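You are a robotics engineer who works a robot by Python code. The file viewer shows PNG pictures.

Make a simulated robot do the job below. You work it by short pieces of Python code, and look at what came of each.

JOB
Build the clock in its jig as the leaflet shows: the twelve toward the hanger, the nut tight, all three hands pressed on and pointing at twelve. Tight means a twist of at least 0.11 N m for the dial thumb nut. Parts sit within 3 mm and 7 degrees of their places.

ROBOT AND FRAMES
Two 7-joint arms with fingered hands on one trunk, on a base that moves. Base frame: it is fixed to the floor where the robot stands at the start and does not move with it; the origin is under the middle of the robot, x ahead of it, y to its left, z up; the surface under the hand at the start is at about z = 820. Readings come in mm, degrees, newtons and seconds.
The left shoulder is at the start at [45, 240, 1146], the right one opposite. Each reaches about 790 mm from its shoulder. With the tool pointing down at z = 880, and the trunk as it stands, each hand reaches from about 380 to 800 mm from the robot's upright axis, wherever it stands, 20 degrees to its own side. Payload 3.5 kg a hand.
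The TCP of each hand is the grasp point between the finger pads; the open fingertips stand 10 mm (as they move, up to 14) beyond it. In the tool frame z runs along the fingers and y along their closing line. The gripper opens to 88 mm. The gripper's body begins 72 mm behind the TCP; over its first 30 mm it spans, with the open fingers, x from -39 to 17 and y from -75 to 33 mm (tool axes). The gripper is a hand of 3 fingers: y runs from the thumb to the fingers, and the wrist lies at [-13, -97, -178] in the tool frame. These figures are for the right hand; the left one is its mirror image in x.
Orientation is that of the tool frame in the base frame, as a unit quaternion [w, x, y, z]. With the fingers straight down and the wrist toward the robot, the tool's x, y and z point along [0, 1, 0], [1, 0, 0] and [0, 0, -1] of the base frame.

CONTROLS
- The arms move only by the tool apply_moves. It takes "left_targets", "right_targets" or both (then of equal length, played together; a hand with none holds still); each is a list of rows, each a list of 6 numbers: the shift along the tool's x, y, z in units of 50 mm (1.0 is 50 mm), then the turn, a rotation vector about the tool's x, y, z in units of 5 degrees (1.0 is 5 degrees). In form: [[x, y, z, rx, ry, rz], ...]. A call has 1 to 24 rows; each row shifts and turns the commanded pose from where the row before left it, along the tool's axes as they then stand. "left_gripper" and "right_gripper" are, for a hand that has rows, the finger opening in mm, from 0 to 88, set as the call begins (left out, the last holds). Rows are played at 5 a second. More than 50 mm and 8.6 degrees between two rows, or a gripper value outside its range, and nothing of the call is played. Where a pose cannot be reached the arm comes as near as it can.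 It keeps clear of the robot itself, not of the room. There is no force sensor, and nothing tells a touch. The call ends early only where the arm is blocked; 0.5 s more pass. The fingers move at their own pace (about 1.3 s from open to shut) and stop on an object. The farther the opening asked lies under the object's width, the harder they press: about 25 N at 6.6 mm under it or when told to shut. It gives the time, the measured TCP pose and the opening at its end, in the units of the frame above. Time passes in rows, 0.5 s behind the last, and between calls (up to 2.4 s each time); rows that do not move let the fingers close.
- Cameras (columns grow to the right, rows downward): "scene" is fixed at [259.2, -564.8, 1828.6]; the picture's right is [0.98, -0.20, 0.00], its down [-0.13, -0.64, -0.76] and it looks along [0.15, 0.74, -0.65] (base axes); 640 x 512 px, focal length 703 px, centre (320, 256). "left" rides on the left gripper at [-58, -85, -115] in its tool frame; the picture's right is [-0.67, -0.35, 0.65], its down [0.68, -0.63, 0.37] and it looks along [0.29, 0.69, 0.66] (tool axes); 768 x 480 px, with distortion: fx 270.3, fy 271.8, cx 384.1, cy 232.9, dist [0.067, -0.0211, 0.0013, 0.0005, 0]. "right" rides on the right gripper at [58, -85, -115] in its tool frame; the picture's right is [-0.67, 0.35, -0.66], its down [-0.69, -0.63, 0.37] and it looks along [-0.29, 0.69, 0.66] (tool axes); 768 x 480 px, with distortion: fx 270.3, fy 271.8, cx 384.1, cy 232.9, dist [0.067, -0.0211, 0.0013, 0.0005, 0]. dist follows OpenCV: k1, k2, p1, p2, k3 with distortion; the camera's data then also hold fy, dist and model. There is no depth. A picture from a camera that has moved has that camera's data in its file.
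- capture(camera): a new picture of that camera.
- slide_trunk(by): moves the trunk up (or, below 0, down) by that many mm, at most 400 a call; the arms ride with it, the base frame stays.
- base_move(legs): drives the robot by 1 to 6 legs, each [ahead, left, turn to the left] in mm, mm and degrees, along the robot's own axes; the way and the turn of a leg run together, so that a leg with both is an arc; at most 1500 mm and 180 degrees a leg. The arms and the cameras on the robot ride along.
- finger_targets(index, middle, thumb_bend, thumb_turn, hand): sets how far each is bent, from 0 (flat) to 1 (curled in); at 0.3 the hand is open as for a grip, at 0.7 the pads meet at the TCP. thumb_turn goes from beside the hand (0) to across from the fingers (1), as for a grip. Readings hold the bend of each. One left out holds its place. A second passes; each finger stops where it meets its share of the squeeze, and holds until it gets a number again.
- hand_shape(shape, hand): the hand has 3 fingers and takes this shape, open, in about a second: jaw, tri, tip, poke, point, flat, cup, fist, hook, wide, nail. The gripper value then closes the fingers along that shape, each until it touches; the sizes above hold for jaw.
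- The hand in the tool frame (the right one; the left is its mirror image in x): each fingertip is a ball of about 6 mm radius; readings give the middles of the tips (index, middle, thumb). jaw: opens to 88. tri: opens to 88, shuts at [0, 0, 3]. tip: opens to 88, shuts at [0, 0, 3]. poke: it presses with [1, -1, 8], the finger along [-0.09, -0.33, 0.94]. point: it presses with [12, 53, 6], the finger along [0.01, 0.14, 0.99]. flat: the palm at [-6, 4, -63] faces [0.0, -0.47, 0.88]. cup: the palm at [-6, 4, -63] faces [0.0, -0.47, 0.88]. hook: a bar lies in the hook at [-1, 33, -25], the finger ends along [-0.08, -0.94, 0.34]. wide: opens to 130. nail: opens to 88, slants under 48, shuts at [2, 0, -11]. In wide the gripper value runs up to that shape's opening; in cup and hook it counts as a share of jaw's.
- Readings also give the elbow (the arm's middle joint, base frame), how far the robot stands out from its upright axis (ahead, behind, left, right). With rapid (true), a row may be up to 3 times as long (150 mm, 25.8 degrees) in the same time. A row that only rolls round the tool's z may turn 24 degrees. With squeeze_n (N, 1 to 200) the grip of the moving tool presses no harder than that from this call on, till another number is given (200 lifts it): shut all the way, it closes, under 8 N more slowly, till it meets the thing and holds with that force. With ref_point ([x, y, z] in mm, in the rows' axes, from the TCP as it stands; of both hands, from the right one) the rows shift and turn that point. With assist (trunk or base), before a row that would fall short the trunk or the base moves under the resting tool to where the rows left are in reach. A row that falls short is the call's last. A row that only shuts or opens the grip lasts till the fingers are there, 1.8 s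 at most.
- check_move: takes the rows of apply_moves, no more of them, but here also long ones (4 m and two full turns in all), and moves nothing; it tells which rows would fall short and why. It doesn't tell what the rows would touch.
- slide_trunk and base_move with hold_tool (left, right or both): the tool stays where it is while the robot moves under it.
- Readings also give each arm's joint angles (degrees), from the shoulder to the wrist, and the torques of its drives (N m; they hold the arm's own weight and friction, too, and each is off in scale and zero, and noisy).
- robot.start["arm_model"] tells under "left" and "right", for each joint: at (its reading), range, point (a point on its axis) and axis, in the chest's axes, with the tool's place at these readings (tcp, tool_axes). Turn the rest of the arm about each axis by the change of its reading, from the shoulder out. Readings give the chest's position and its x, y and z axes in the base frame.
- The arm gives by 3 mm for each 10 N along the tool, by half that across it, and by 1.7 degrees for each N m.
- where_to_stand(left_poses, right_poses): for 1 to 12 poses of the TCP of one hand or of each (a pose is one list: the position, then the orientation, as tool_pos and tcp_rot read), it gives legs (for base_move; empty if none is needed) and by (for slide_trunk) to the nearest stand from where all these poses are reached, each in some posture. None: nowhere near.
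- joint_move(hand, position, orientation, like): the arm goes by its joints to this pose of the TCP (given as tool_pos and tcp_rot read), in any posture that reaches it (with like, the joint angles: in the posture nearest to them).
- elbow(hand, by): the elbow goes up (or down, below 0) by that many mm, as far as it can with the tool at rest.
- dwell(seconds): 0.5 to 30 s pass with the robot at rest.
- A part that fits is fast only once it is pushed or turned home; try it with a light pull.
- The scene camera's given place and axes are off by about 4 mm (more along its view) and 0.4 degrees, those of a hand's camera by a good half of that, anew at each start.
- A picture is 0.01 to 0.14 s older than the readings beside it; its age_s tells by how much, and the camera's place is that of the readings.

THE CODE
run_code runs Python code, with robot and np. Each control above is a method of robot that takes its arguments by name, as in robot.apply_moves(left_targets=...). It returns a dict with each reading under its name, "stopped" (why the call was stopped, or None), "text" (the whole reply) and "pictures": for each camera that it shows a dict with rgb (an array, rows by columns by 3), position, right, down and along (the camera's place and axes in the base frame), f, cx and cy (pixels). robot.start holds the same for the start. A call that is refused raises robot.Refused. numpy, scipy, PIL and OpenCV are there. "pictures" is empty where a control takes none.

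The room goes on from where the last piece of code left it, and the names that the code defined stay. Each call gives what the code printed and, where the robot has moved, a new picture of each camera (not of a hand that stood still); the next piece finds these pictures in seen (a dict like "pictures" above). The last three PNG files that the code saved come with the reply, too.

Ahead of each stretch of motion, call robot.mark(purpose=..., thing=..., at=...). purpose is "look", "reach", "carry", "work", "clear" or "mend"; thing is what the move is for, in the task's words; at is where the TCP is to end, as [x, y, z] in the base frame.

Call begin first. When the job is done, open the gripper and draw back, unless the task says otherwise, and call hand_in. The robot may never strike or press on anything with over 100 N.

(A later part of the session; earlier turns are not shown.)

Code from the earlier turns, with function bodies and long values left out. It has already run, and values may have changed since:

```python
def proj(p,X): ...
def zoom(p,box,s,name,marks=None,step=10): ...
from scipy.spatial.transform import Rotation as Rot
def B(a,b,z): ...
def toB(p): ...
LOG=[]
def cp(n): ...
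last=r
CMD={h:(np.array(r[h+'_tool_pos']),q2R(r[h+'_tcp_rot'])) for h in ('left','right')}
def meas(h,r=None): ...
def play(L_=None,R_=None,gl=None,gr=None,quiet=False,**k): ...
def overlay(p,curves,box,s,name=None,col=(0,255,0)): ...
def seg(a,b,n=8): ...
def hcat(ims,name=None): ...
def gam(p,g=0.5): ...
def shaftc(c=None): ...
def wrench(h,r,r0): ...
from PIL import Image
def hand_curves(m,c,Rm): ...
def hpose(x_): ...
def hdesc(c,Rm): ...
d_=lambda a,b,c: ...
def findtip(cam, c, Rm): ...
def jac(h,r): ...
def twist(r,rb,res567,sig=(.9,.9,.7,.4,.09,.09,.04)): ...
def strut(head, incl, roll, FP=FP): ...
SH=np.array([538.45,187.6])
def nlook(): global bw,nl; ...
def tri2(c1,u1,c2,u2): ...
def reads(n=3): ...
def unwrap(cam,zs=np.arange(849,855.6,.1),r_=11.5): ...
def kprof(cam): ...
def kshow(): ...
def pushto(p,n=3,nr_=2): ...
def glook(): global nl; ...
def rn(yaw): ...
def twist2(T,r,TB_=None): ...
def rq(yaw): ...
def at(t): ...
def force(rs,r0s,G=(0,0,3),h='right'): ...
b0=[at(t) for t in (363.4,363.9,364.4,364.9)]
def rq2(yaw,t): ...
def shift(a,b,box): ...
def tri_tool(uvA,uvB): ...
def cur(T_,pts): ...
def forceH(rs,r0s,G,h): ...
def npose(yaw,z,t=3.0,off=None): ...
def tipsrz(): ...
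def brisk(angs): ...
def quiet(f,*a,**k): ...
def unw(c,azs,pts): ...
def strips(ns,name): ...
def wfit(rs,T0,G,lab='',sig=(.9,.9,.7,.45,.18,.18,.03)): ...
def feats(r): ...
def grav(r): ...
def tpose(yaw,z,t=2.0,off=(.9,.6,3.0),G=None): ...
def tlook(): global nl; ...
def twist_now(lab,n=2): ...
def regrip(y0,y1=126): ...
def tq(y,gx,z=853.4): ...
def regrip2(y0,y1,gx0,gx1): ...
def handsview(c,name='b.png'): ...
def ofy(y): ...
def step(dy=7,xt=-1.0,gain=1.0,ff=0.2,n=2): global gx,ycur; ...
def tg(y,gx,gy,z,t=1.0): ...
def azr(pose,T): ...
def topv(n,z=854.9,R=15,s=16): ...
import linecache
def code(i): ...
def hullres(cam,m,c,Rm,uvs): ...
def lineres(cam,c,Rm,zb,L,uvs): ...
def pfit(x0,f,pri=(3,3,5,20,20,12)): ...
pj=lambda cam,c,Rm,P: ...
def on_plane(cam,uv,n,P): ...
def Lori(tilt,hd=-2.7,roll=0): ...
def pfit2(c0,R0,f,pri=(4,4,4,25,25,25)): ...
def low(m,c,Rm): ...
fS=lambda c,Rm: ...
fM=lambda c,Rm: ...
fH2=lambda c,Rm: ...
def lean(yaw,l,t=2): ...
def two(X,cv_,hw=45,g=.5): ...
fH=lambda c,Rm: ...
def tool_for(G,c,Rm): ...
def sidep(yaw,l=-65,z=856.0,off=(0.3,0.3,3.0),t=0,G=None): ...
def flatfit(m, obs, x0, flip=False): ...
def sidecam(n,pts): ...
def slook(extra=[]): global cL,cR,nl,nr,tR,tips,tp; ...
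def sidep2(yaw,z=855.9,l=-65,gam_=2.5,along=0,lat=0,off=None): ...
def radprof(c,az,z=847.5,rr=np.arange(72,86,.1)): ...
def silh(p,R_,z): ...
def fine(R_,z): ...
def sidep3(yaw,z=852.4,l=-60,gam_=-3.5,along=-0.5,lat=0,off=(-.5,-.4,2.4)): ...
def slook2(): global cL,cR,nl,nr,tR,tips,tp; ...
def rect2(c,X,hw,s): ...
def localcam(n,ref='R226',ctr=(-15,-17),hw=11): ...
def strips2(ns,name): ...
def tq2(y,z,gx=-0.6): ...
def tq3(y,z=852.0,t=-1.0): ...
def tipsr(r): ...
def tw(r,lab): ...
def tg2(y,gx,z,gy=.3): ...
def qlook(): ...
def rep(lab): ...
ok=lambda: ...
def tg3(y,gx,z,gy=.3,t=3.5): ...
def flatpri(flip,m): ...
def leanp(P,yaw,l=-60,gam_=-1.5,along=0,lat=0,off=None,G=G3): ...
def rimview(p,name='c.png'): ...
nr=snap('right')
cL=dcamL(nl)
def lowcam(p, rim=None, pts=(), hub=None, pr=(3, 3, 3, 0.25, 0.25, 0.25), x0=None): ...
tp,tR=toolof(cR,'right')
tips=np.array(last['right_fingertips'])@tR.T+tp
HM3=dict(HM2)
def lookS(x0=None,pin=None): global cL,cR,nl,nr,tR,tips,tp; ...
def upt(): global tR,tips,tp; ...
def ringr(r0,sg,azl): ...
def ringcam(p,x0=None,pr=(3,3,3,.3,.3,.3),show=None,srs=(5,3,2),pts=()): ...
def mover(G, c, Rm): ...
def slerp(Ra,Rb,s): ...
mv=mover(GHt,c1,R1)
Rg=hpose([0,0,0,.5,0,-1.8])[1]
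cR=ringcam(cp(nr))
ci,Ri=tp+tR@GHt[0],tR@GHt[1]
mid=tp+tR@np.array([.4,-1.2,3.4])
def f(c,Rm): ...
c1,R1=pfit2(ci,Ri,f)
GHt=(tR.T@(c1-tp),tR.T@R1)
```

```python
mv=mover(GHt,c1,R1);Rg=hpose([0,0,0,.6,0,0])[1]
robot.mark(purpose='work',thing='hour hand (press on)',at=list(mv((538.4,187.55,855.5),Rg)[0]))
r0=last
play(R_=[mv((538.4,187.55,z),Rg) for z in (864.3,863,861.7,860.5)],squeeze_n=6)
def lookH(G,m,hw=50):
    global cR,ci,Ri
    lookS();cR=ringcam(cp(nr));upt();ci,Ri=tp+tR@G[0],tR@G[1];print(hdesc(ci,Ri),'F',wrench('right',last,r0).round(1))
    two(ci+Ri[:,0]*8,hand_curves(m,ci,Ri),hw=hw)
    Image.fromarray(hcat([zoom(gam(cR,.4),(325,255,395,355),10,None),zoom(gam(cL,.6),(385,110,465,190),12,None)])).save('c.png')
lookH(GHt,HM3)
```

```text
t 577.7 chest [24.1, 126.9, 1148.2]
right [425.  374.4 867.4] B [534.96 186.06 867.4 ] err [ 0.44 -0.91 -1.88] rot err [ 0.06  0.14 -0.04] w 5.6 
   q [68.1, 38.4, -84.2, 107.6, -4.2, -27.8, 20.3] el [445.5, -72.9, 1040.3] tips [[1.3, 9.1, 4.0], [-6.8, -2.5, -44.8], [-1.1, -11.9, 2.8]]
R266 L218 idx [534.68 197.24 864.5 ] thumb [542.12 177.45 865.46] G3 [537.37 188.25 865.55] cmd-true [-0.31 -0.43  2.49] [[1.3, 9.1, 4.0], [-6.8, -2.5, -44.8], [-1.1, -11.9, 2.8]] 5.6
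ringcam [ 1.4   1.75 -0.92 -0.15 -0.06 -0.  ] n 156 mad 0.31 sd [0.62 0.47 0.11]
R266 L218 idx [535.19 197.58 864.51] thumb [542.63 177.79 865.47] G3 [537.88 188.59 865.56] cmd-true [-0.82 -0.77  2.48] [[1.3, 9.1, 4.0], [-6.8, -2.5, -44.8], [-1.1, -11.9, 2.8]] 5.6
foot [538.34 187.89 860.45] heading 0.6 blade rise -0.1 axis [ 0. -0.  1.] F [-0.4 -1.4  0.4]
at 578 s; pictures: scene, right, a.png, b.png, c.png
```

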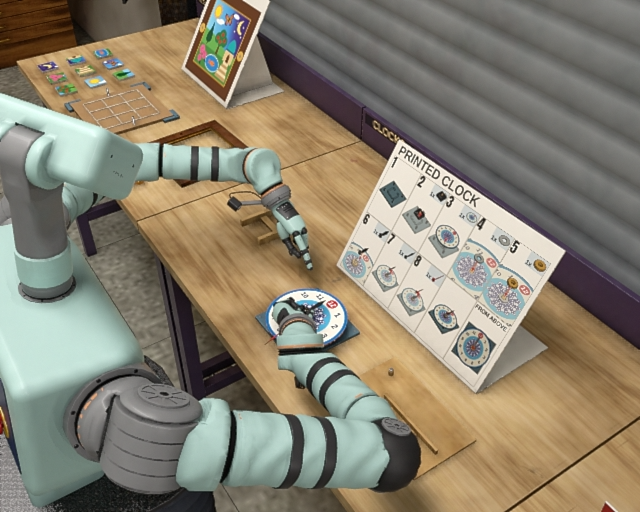

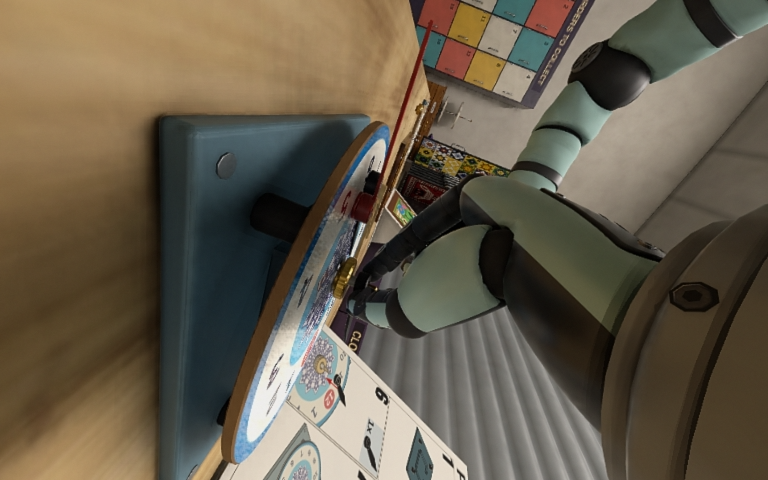

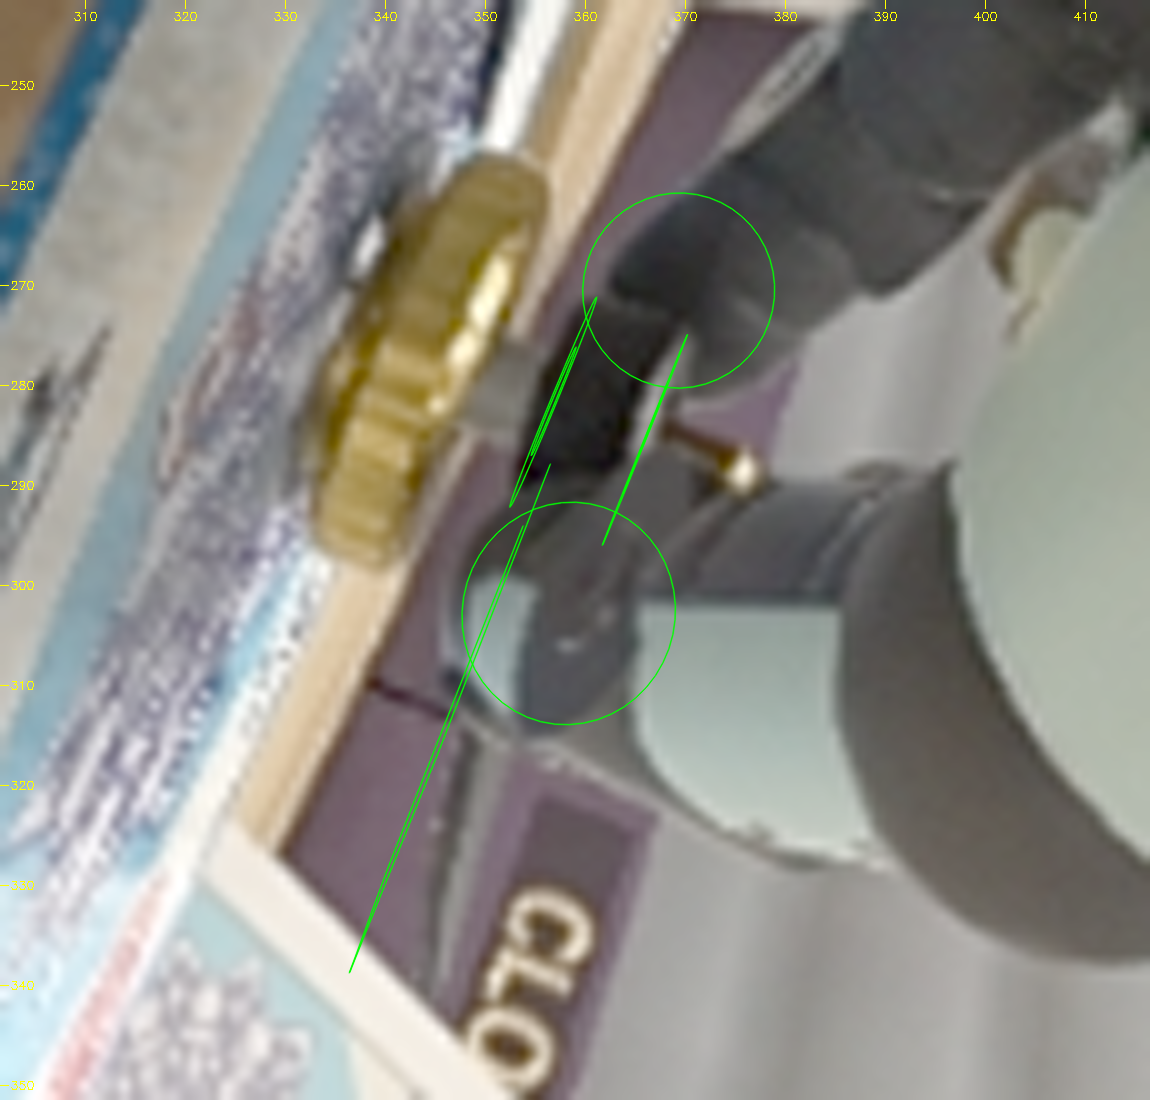

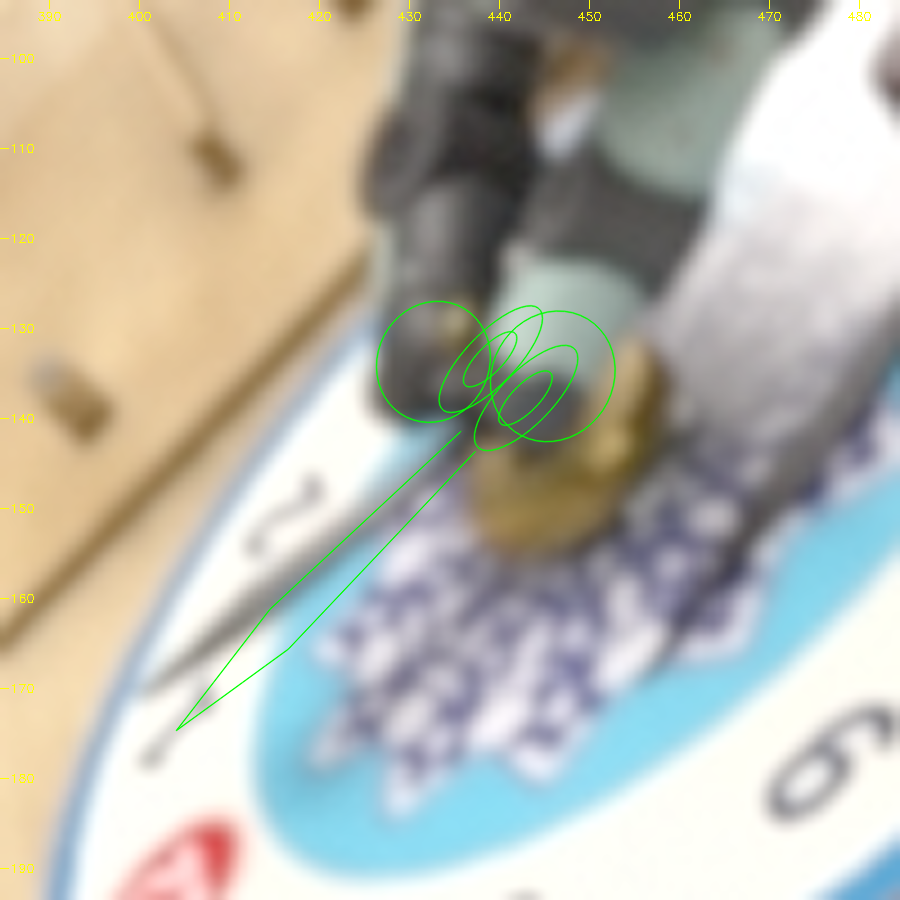

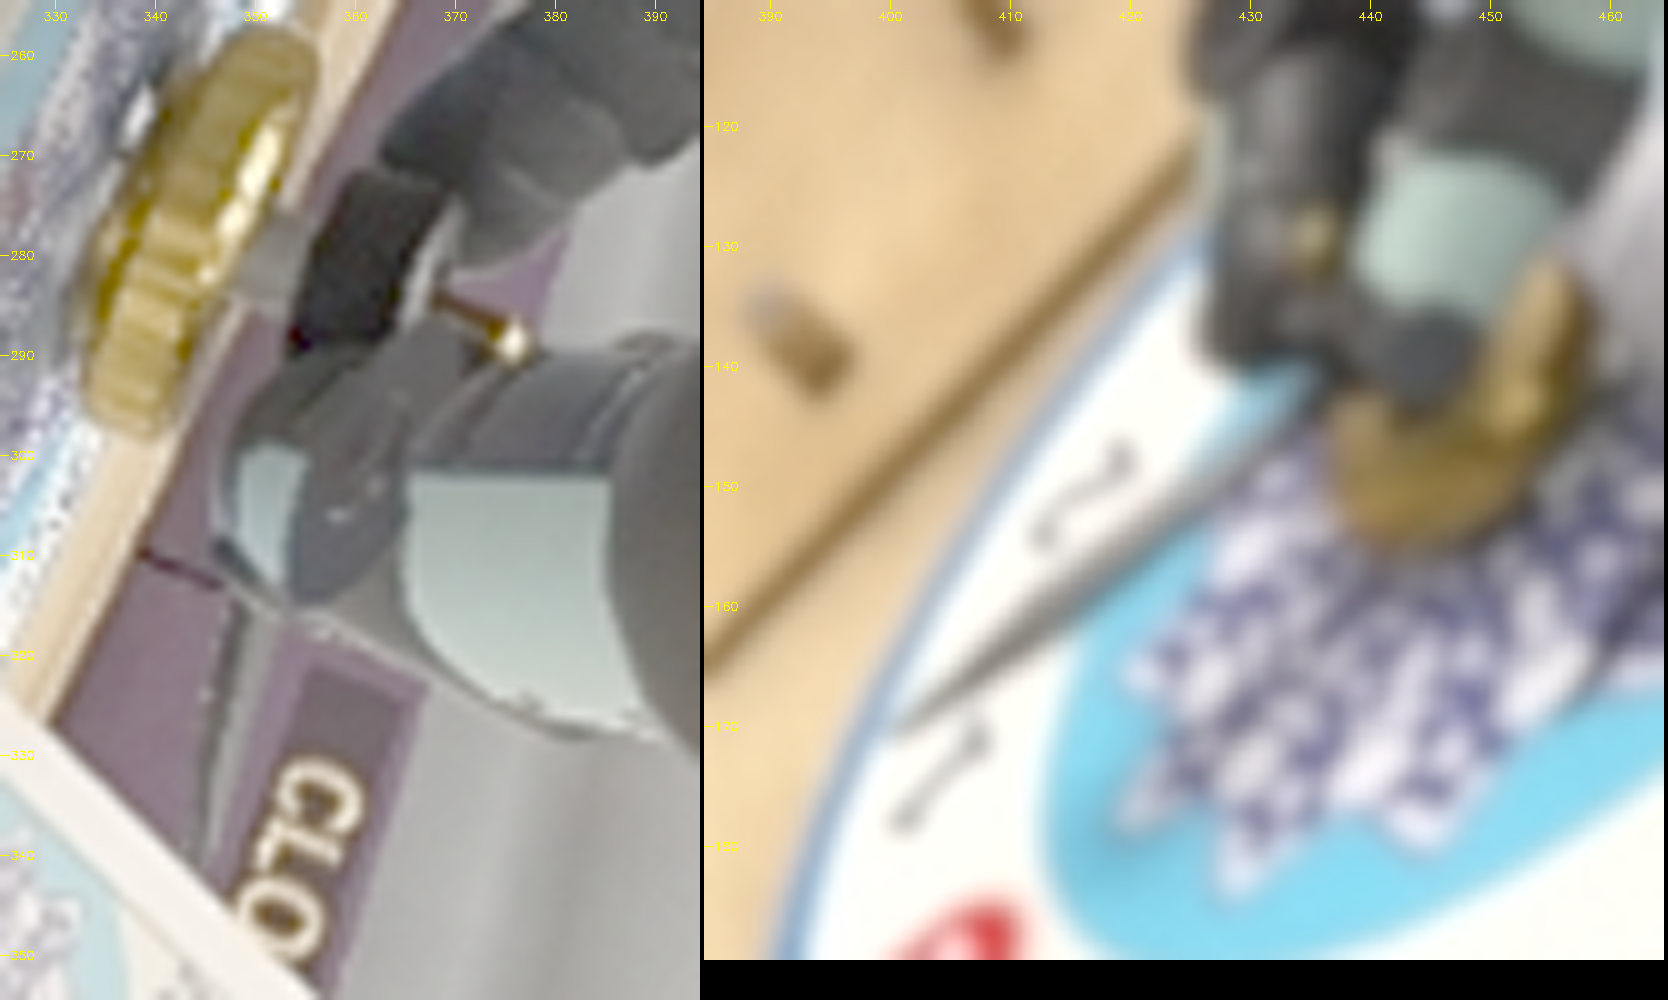

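```python
play(R_=[mv((538.4+dx,187.45,z),Rg) for dx,z in ((.3,859.6),(.4,858.4),(.4,857.2),(.4,856.2))])
lookH(GHt,HM3)
```

```text
t 579.0 chest [23.8, 126.9, 1148.3]
right [425.1 373.9 864.8] B [534.86 185.56 864.8 ] err [ 0.13 -1.46 -0.18] rot err [ 0.12 -0.   -0.03] w 5.6 
   q [67.5, 38.1, -84.1, 107.0, -5.0, -27.3, 20.2] el [446.8, -74.2, 1034.0] tips [[1.3, 9.1, 4.0], [-6.8, -2.5, -44.8], [-1.1, -11.9, 2.8]]
R267 L219 idx [536.03 197.84 860.12] thumb [543.5  178.05 861.09] G3 [538.73 188.85 861.18] cmd-true [-1.27 -1.13  2.56] [[1.3, 9.1, 4.0], [-6.8, -2.5, -44.8], [-1.1, -11.9, 2.8]] 5.6
ringcam [ 0.5   1.16 -0.51 -0.08 -0.03  0.01] n 127 mad 0.32 sd [0.62 0.47 0.11]
R267 L219 idx [535.61 197.61 860.73] thumb [543.09 177.83 861.68] G3 [538.31 188.62 861.77] cmd-true [-0.86 -0.9   1.97] [[1.3, 9.1, 4.0], [-6.8, -2.5, -44.8], [-1.1, -11.9, 2.8]] 5.6
foot [538.79 187.93 856.66] heading 0.7 blade rise -0.0 axis [ 0. -0.  1.] F [-0.4 -0.4  0.6]
at 579 s; pictures: scene, right, a.png, b.png, c.png
```

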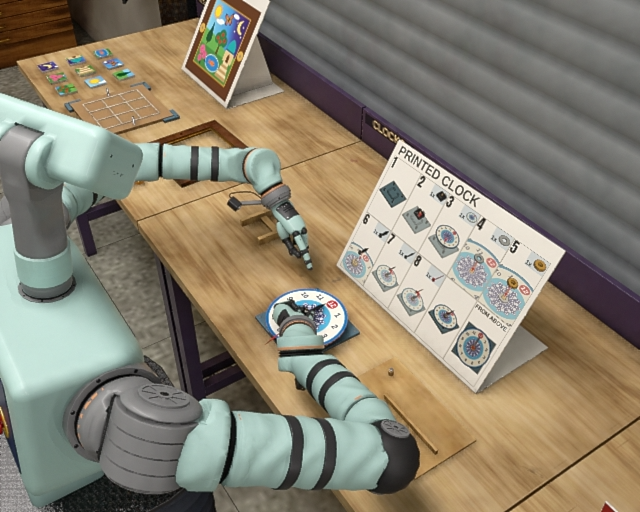

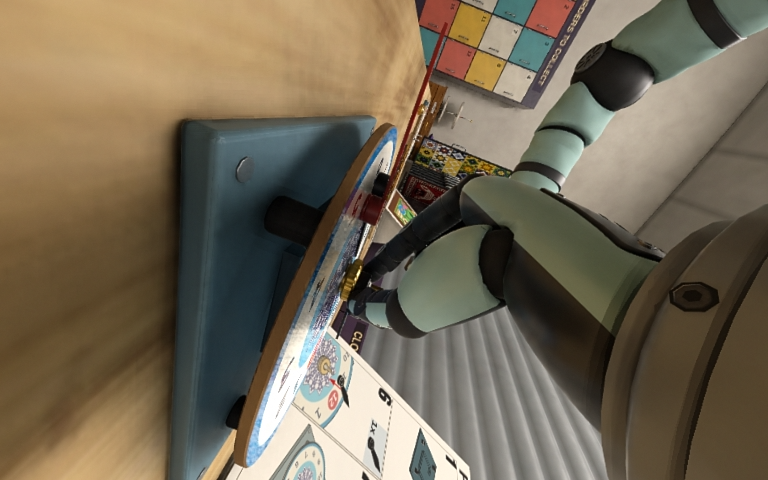

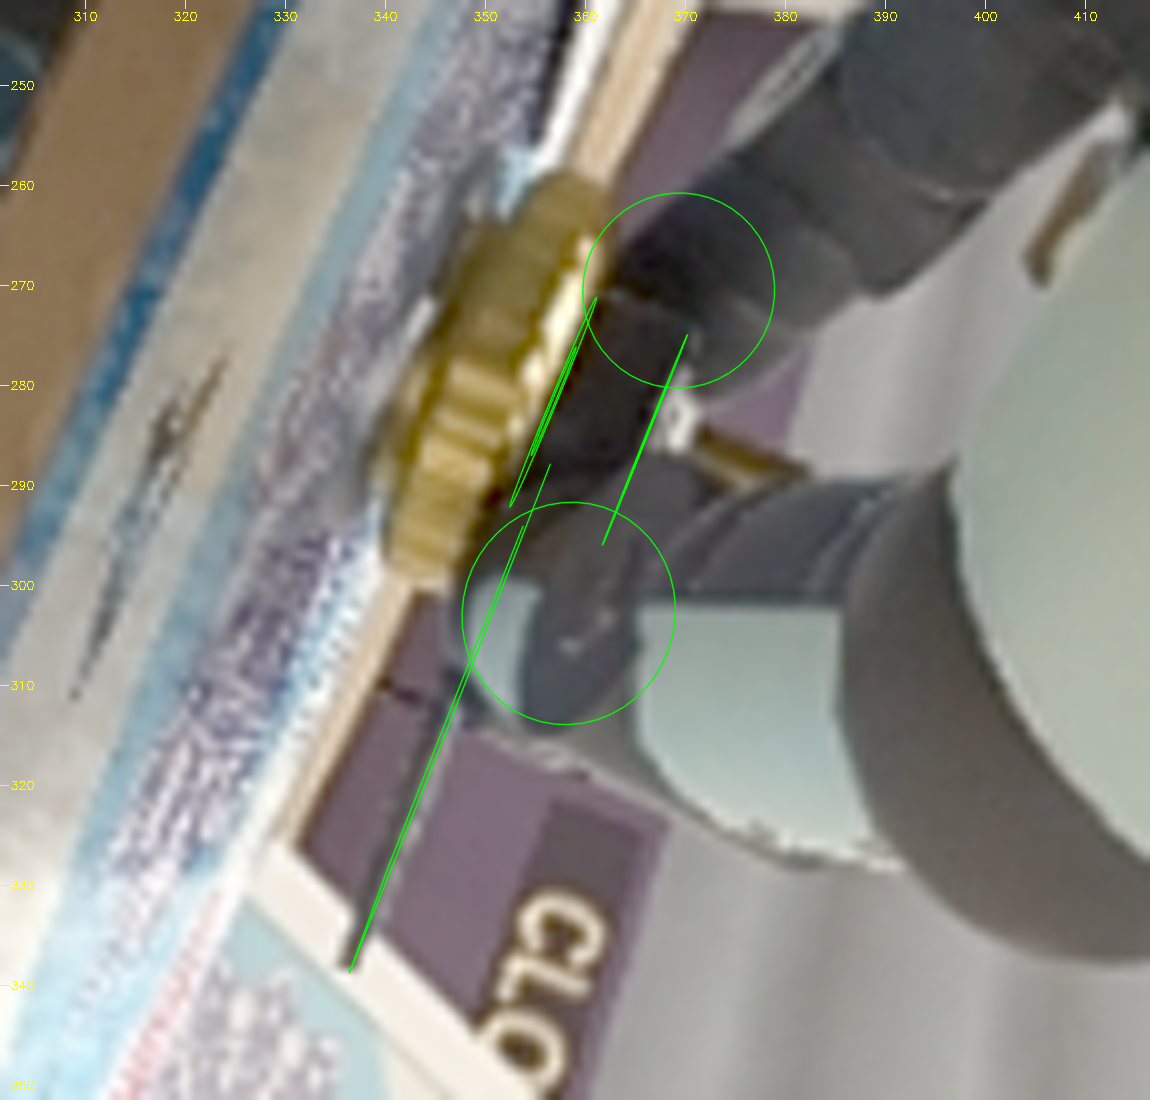

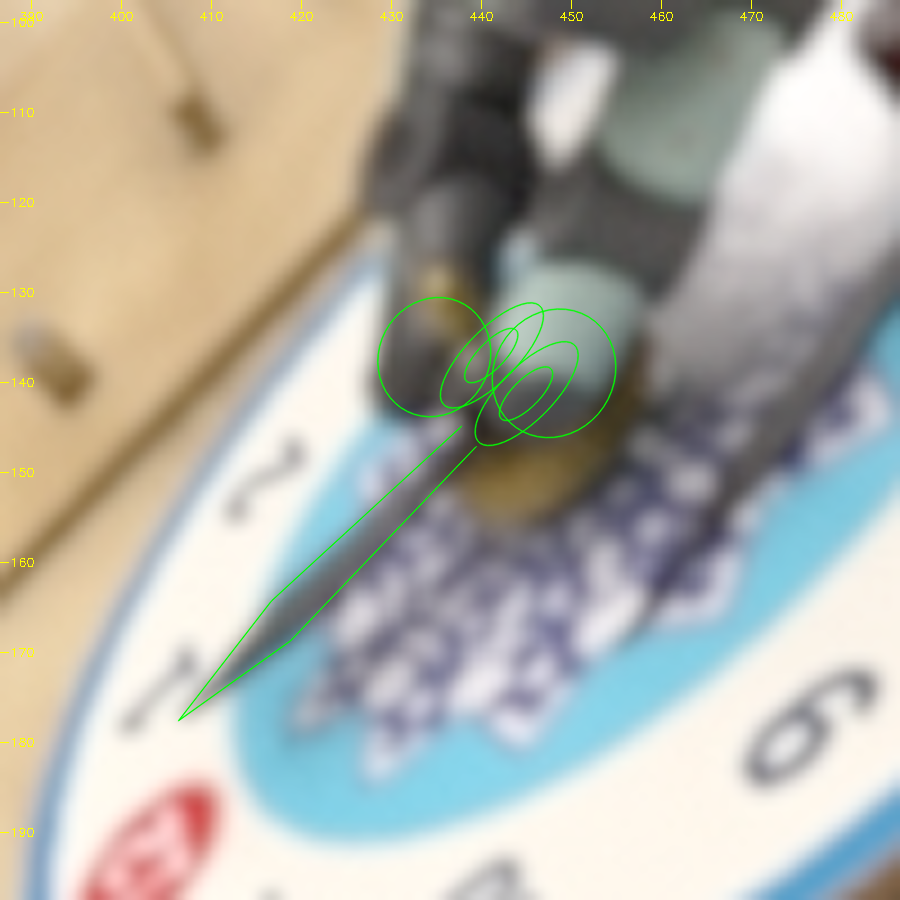

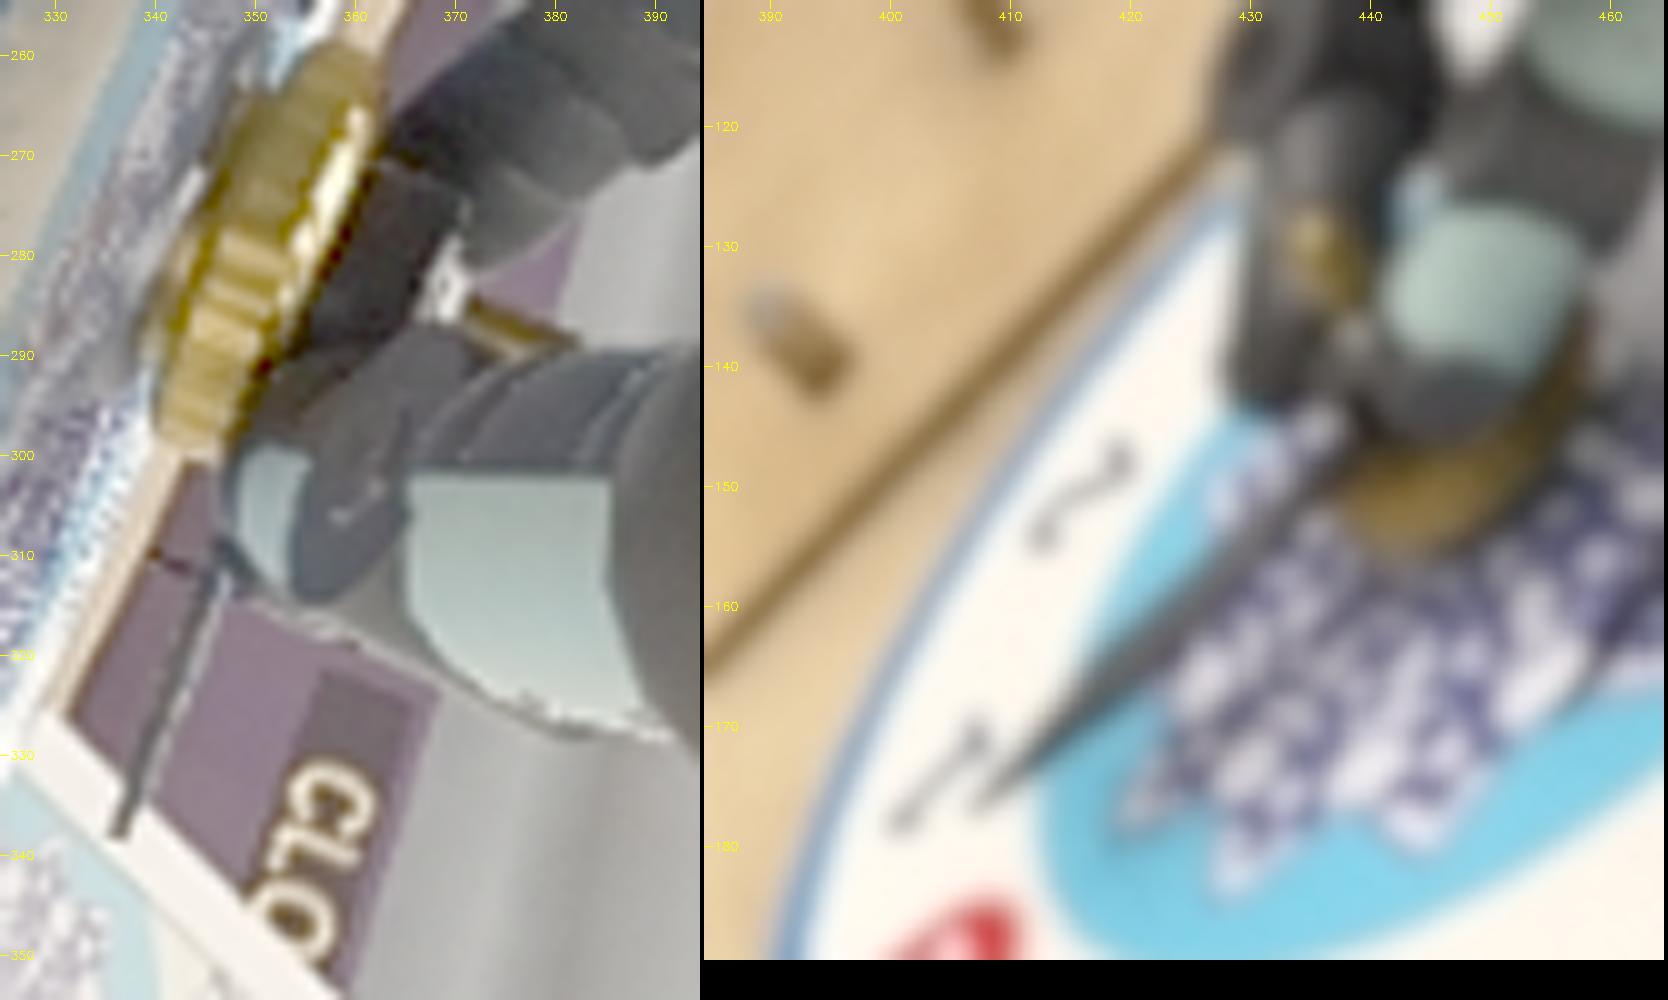

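```python
nA=nr
play(R_=[mv((538.7,187.4,z),Rg) for z in (855.1,854,853,852.5)],squeeze_n=8)
lookH(GHt,HM3)
def sideview(ns,name='c.png',cs=None,box=22,s=16):
    ims=[]
    for n in ns:
        c=quiet(ringcam,cp(n));uv=proj(c,B(*SH,860))[0].astype(int)
        ims.append(overlay(gam(c,.4),cs or [seg(B(*SH,z)+d_(-9,7,0),B(*SH,z)+d_(-5.2,4,0)) for z in (854.9,856,858,860,862)]+shaftc(SH)[:3],(uv[0]-box,uv[1]-box,uv[0]+box,uv[1]+box),s))
    Image.fromarray(hcat(ims)).save(name)
sideview([nA,nr])
```

```text
t 580.1 chest [23.8, 126.6, 1147.9]
right [425.2 374.2 862.9] B [535.07 185.8  862.9 ] err [ 0.31 -1.08  1.62] rot err [ 0.24 -0.02  0.06] w 5.1 
   q [66.9, 37.9, -83.9, 106.6, -5.6, -27.0, 20.0] el [445.5, -75.3, 1032.5] tips [[1.3, 9.1, 4.0], [-7.7, -1.7, -47.9], [-2.2, -11.0, 1.4]]
R268 L220 idx [535.38 197.98 857.81] thumb [541.91 178.66 860.47] G3 [538.07 188.99 858.86] cmd-true [-0.72 -1.32  1.18] [[1.3, 9.1, 4.0], [-7.7, -1.7, -47.9], [-2.2, -11.0, 1.4]] 5.1
ringcam [ 1.    0.79 -0.06 -0.05 -0.02 -0.01] n 99 mad 0.22 sd [0.62 0.47 0.12]
R268 L220 idx [535.5  197.36 858.94] thumb [542.03 178.03 861.57] G3 [538.19 188.37 859.97] cmd-true [-0.83 -0.7   0.07] [[1.3, 9.1, 4.0], [-7.7, -1.7, -47.9], [-2.2, -11.0, 1.4]] 5.1
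foot [538.67 187.68 854.85] heading 0.6 blade rise 0.1 axis [-0.   -0.01  1.  ] F [0.4 0.4 5.8]
at 580 s; pictures: scene, a.png, b.png, c.png
```

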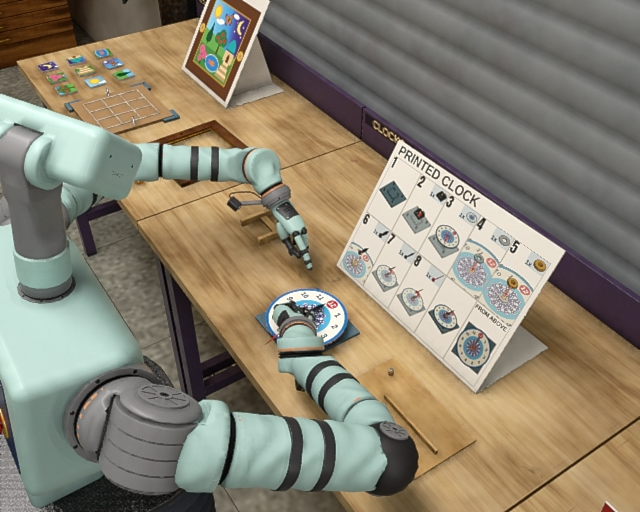

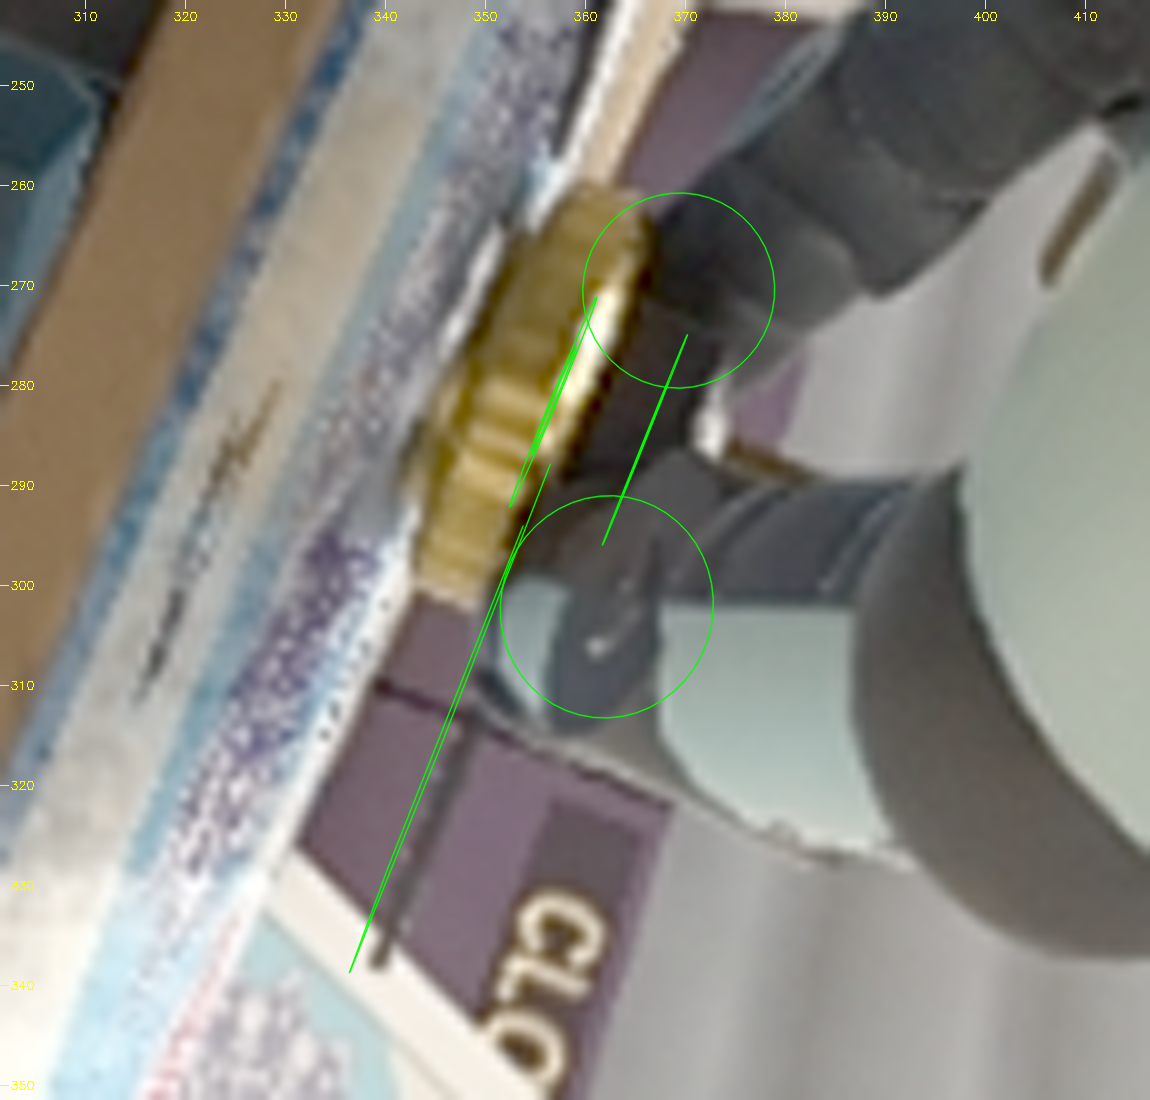

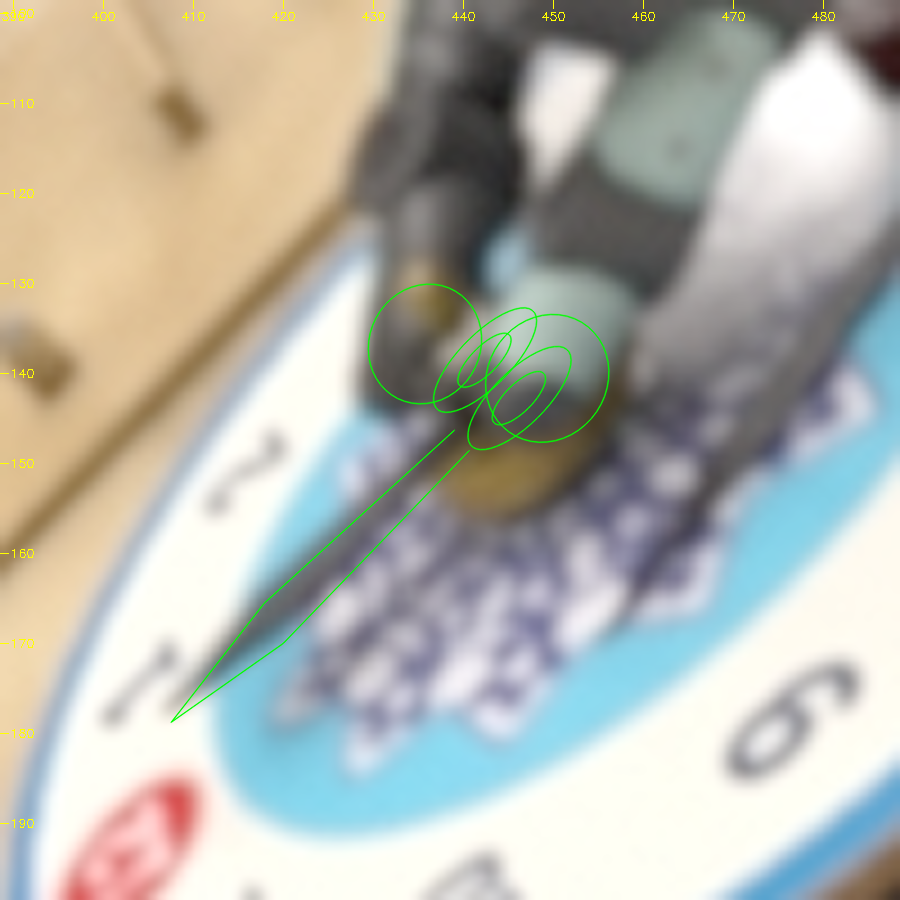

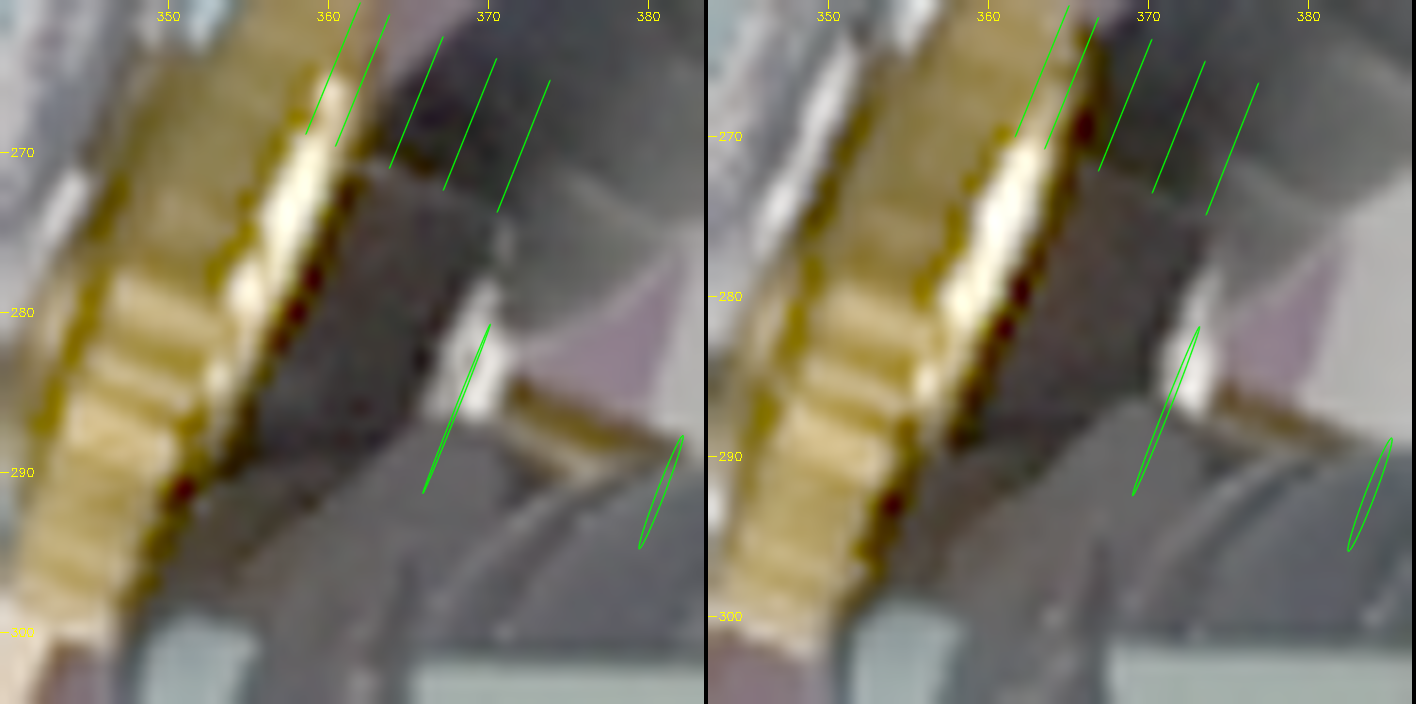

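```python
nB=nr
play(R_=[mv((538.7,187.4,z),Rg) for z in (854.5,856.5,858.2)],squeeze_n=4)
lookH(GHt,HM3)
sideview([nA,nB,nr],s=12)
```

```text
t 581.2 chest [24.9, 127.9, 1147.7]
right [424.4 374.8 865.4] B [534.55 186.66 865.4 ] err [-0.49 -0.48 -1.58] rot err [ 0.09  0.09 -0.01] w 3.7 
   q [67.6, 38.2, -84.1, 107.3, -4.6, -27.7, 20.1] el [443.6, -73.2, 1037.5] tips [[1.3, 9.1, 4.0], [-7.7, -1.7, -47.9], [-0.2, -11.8, 1.9]]
R269 L221 idx [535.41 198.34 860.82] thumb [541.65 178.24 861.45] G3 [538.09 189.35 861.88] cmd-true [-0.74 -1.68  3.86] [[1.3, 9.1, 4.0], [-7.7, -1.7, -47.9], [-0.2, -11.8, 1.9]] 3.7
ringcam [ 0.75  0.8   0.12 -0.15  0.21 -0.  ] n 150 mad 0.32 sd [0.62 0.47 0.11]
R269 L221 idx [535.26 197.74 861.72] thumb [541.51 177.63 862.3 ] G3 [537.95 188.74 862.76] cmd-true [-0.6  -1.07  2.98] [[1.3, 9.1, 4.0], [-7.7, -1.7, -47.9], [-0.2, -11.8, 1.9]] 3.7
foot [538.39 188.04 857.64] heading 0.5 blade rise -0.4 axis [ 0.01 -0.    1.  ] F [ 2.3  1.5 -1.8]
at 581 s; pictures: scene, right, a.png, b.png, c.png
```

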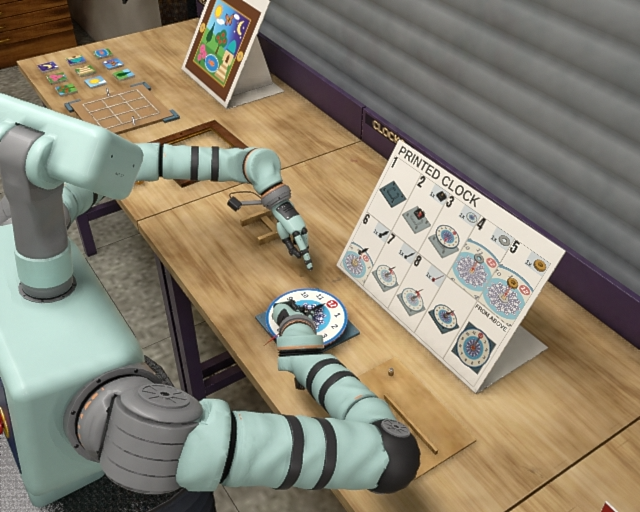

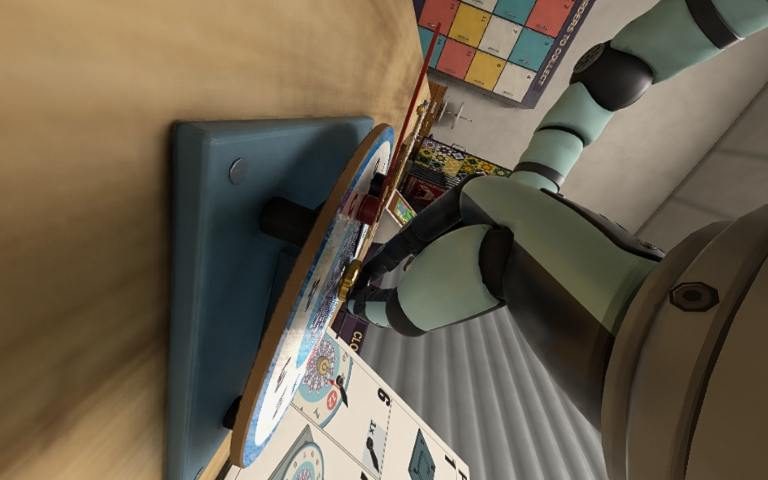

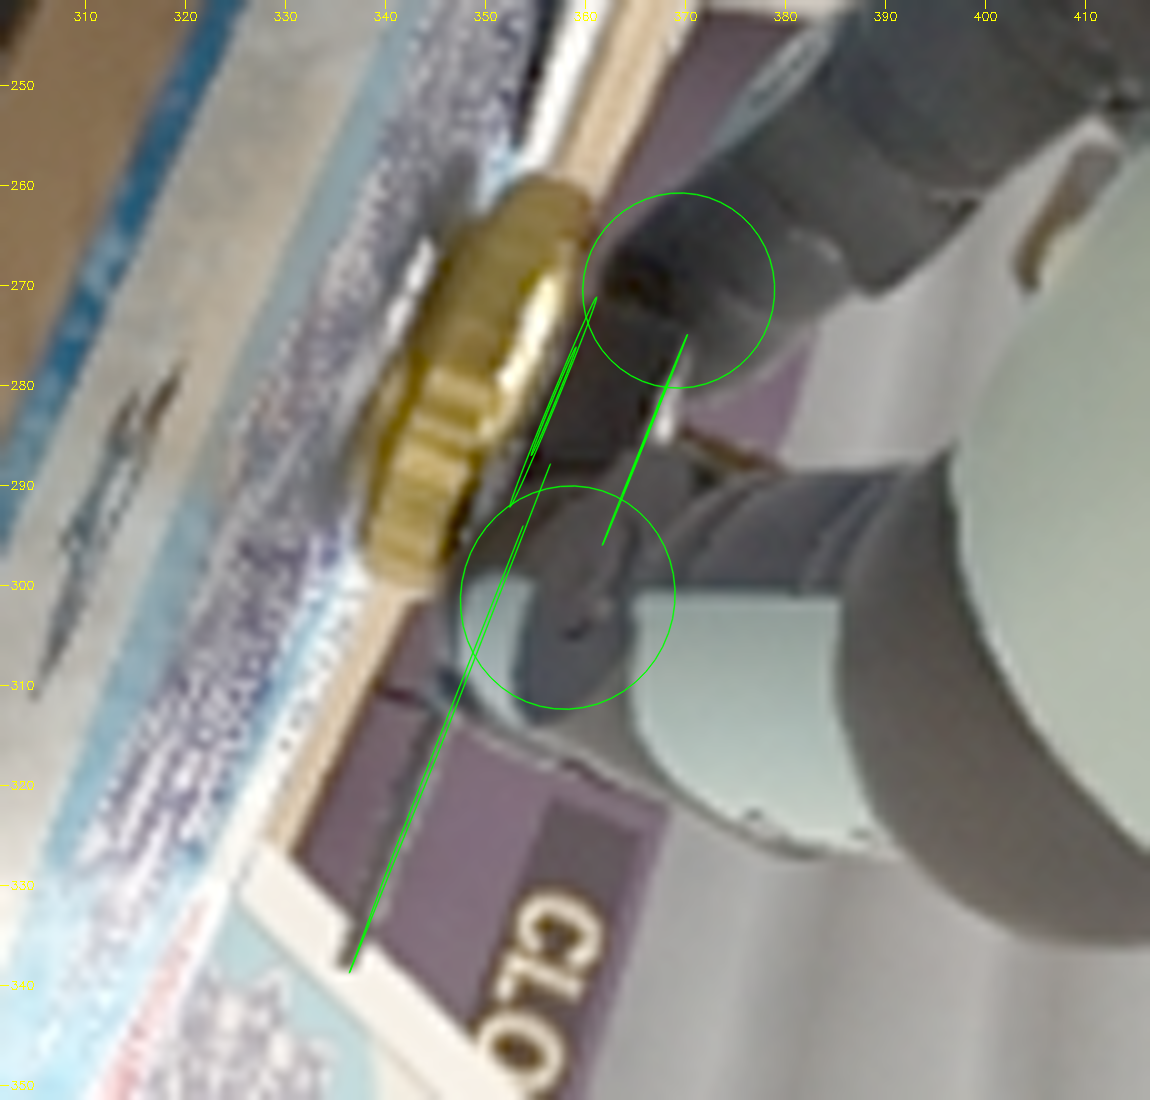

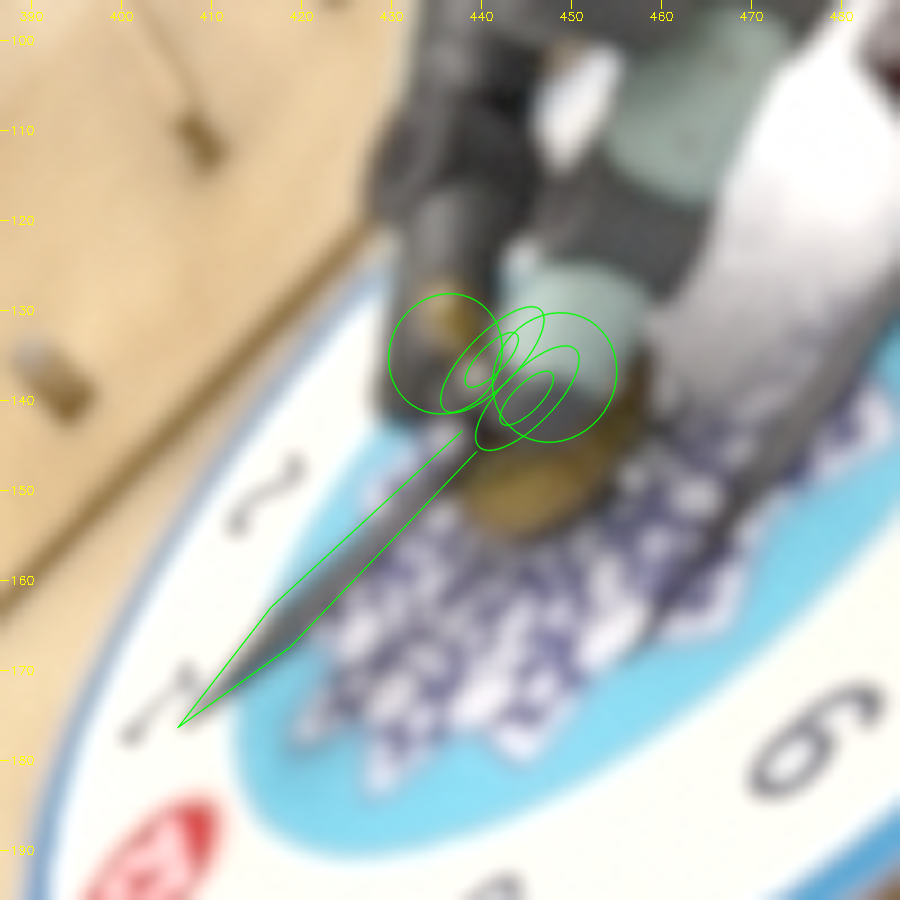

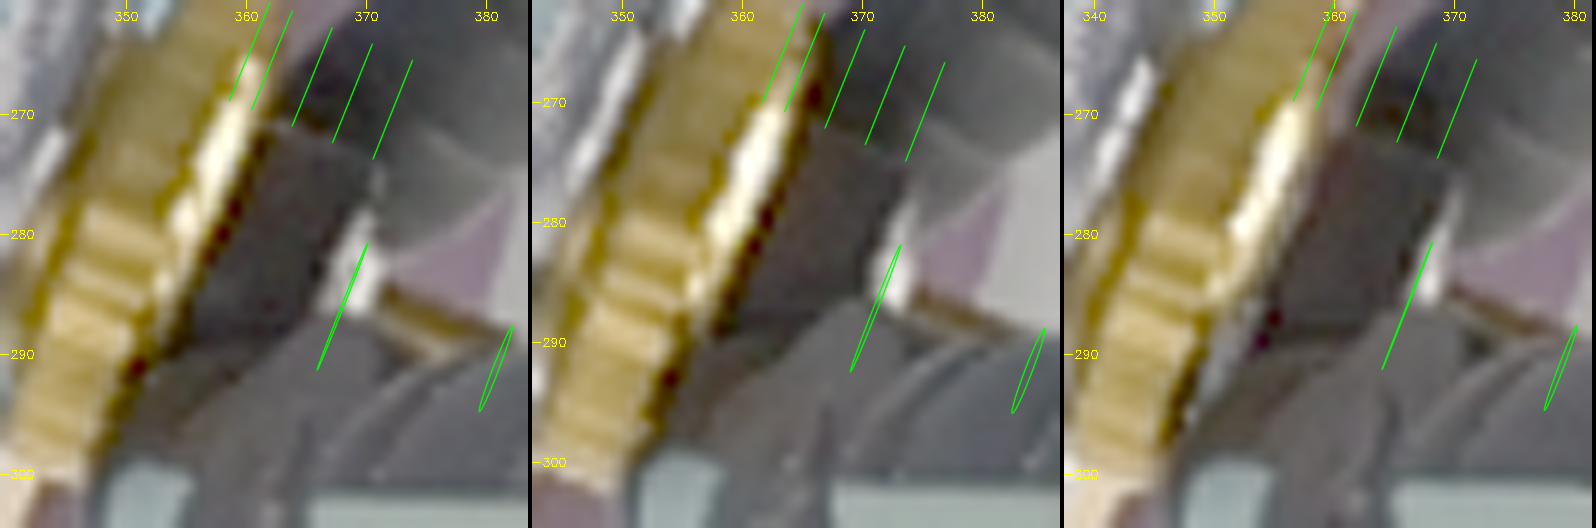

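```python
def show(i,b):
    r=LOG[i];p_,Rm=meas('right',r);print(i,r['t'],r['right_shape'],toB(p_).round(1),'w',r['right_gripper_width'],'F',wrench('right',r,LOG[b]).round(1),r['right_fingertips'][0],r['right_fingertips'][2])
for i in range(137,143):show(i,137)
for i,r in enumerate(LOG):
    p_,Rm=meas('right',r);b=toB(p_)
    if 143<i<235 and np.hypot(*(b[:2]-SH))<8 and b[2]<886:
        if 'b0' not in globals() or i-lasti>1:b0=i
        lasti=i;show(i,b0)
del b0
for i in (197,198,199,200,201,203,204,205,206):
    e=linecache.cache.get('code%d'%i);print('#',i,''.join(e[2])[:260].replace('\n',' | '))
```

```text
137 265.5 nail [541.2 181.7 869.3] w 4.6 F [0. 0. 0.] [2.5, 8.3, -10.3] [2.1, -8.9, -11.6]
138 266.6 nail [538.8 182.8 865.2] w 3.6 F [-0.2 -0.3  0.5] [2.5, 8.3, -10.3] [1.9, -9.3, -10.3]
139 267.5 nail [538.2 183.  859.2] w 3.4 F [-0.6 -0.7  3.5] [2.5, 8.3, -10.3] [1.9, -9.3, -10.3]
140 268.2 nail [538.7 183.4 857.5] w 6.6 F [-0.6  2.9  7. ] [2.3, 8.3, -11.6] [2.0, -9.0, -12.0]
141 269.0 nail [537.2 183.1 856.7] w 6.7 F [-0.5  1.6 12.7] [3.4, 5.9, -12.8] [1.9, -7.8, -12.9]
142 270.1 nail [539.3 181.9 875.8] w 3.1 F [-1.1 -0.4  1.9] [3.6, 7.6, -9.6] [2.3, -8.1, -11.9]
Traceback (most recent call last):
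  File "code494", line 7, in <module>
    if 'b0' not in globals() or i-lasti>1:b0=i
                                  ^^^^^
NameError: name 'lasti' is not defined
at 581 s; pictures: none, as the robot has not moved
```

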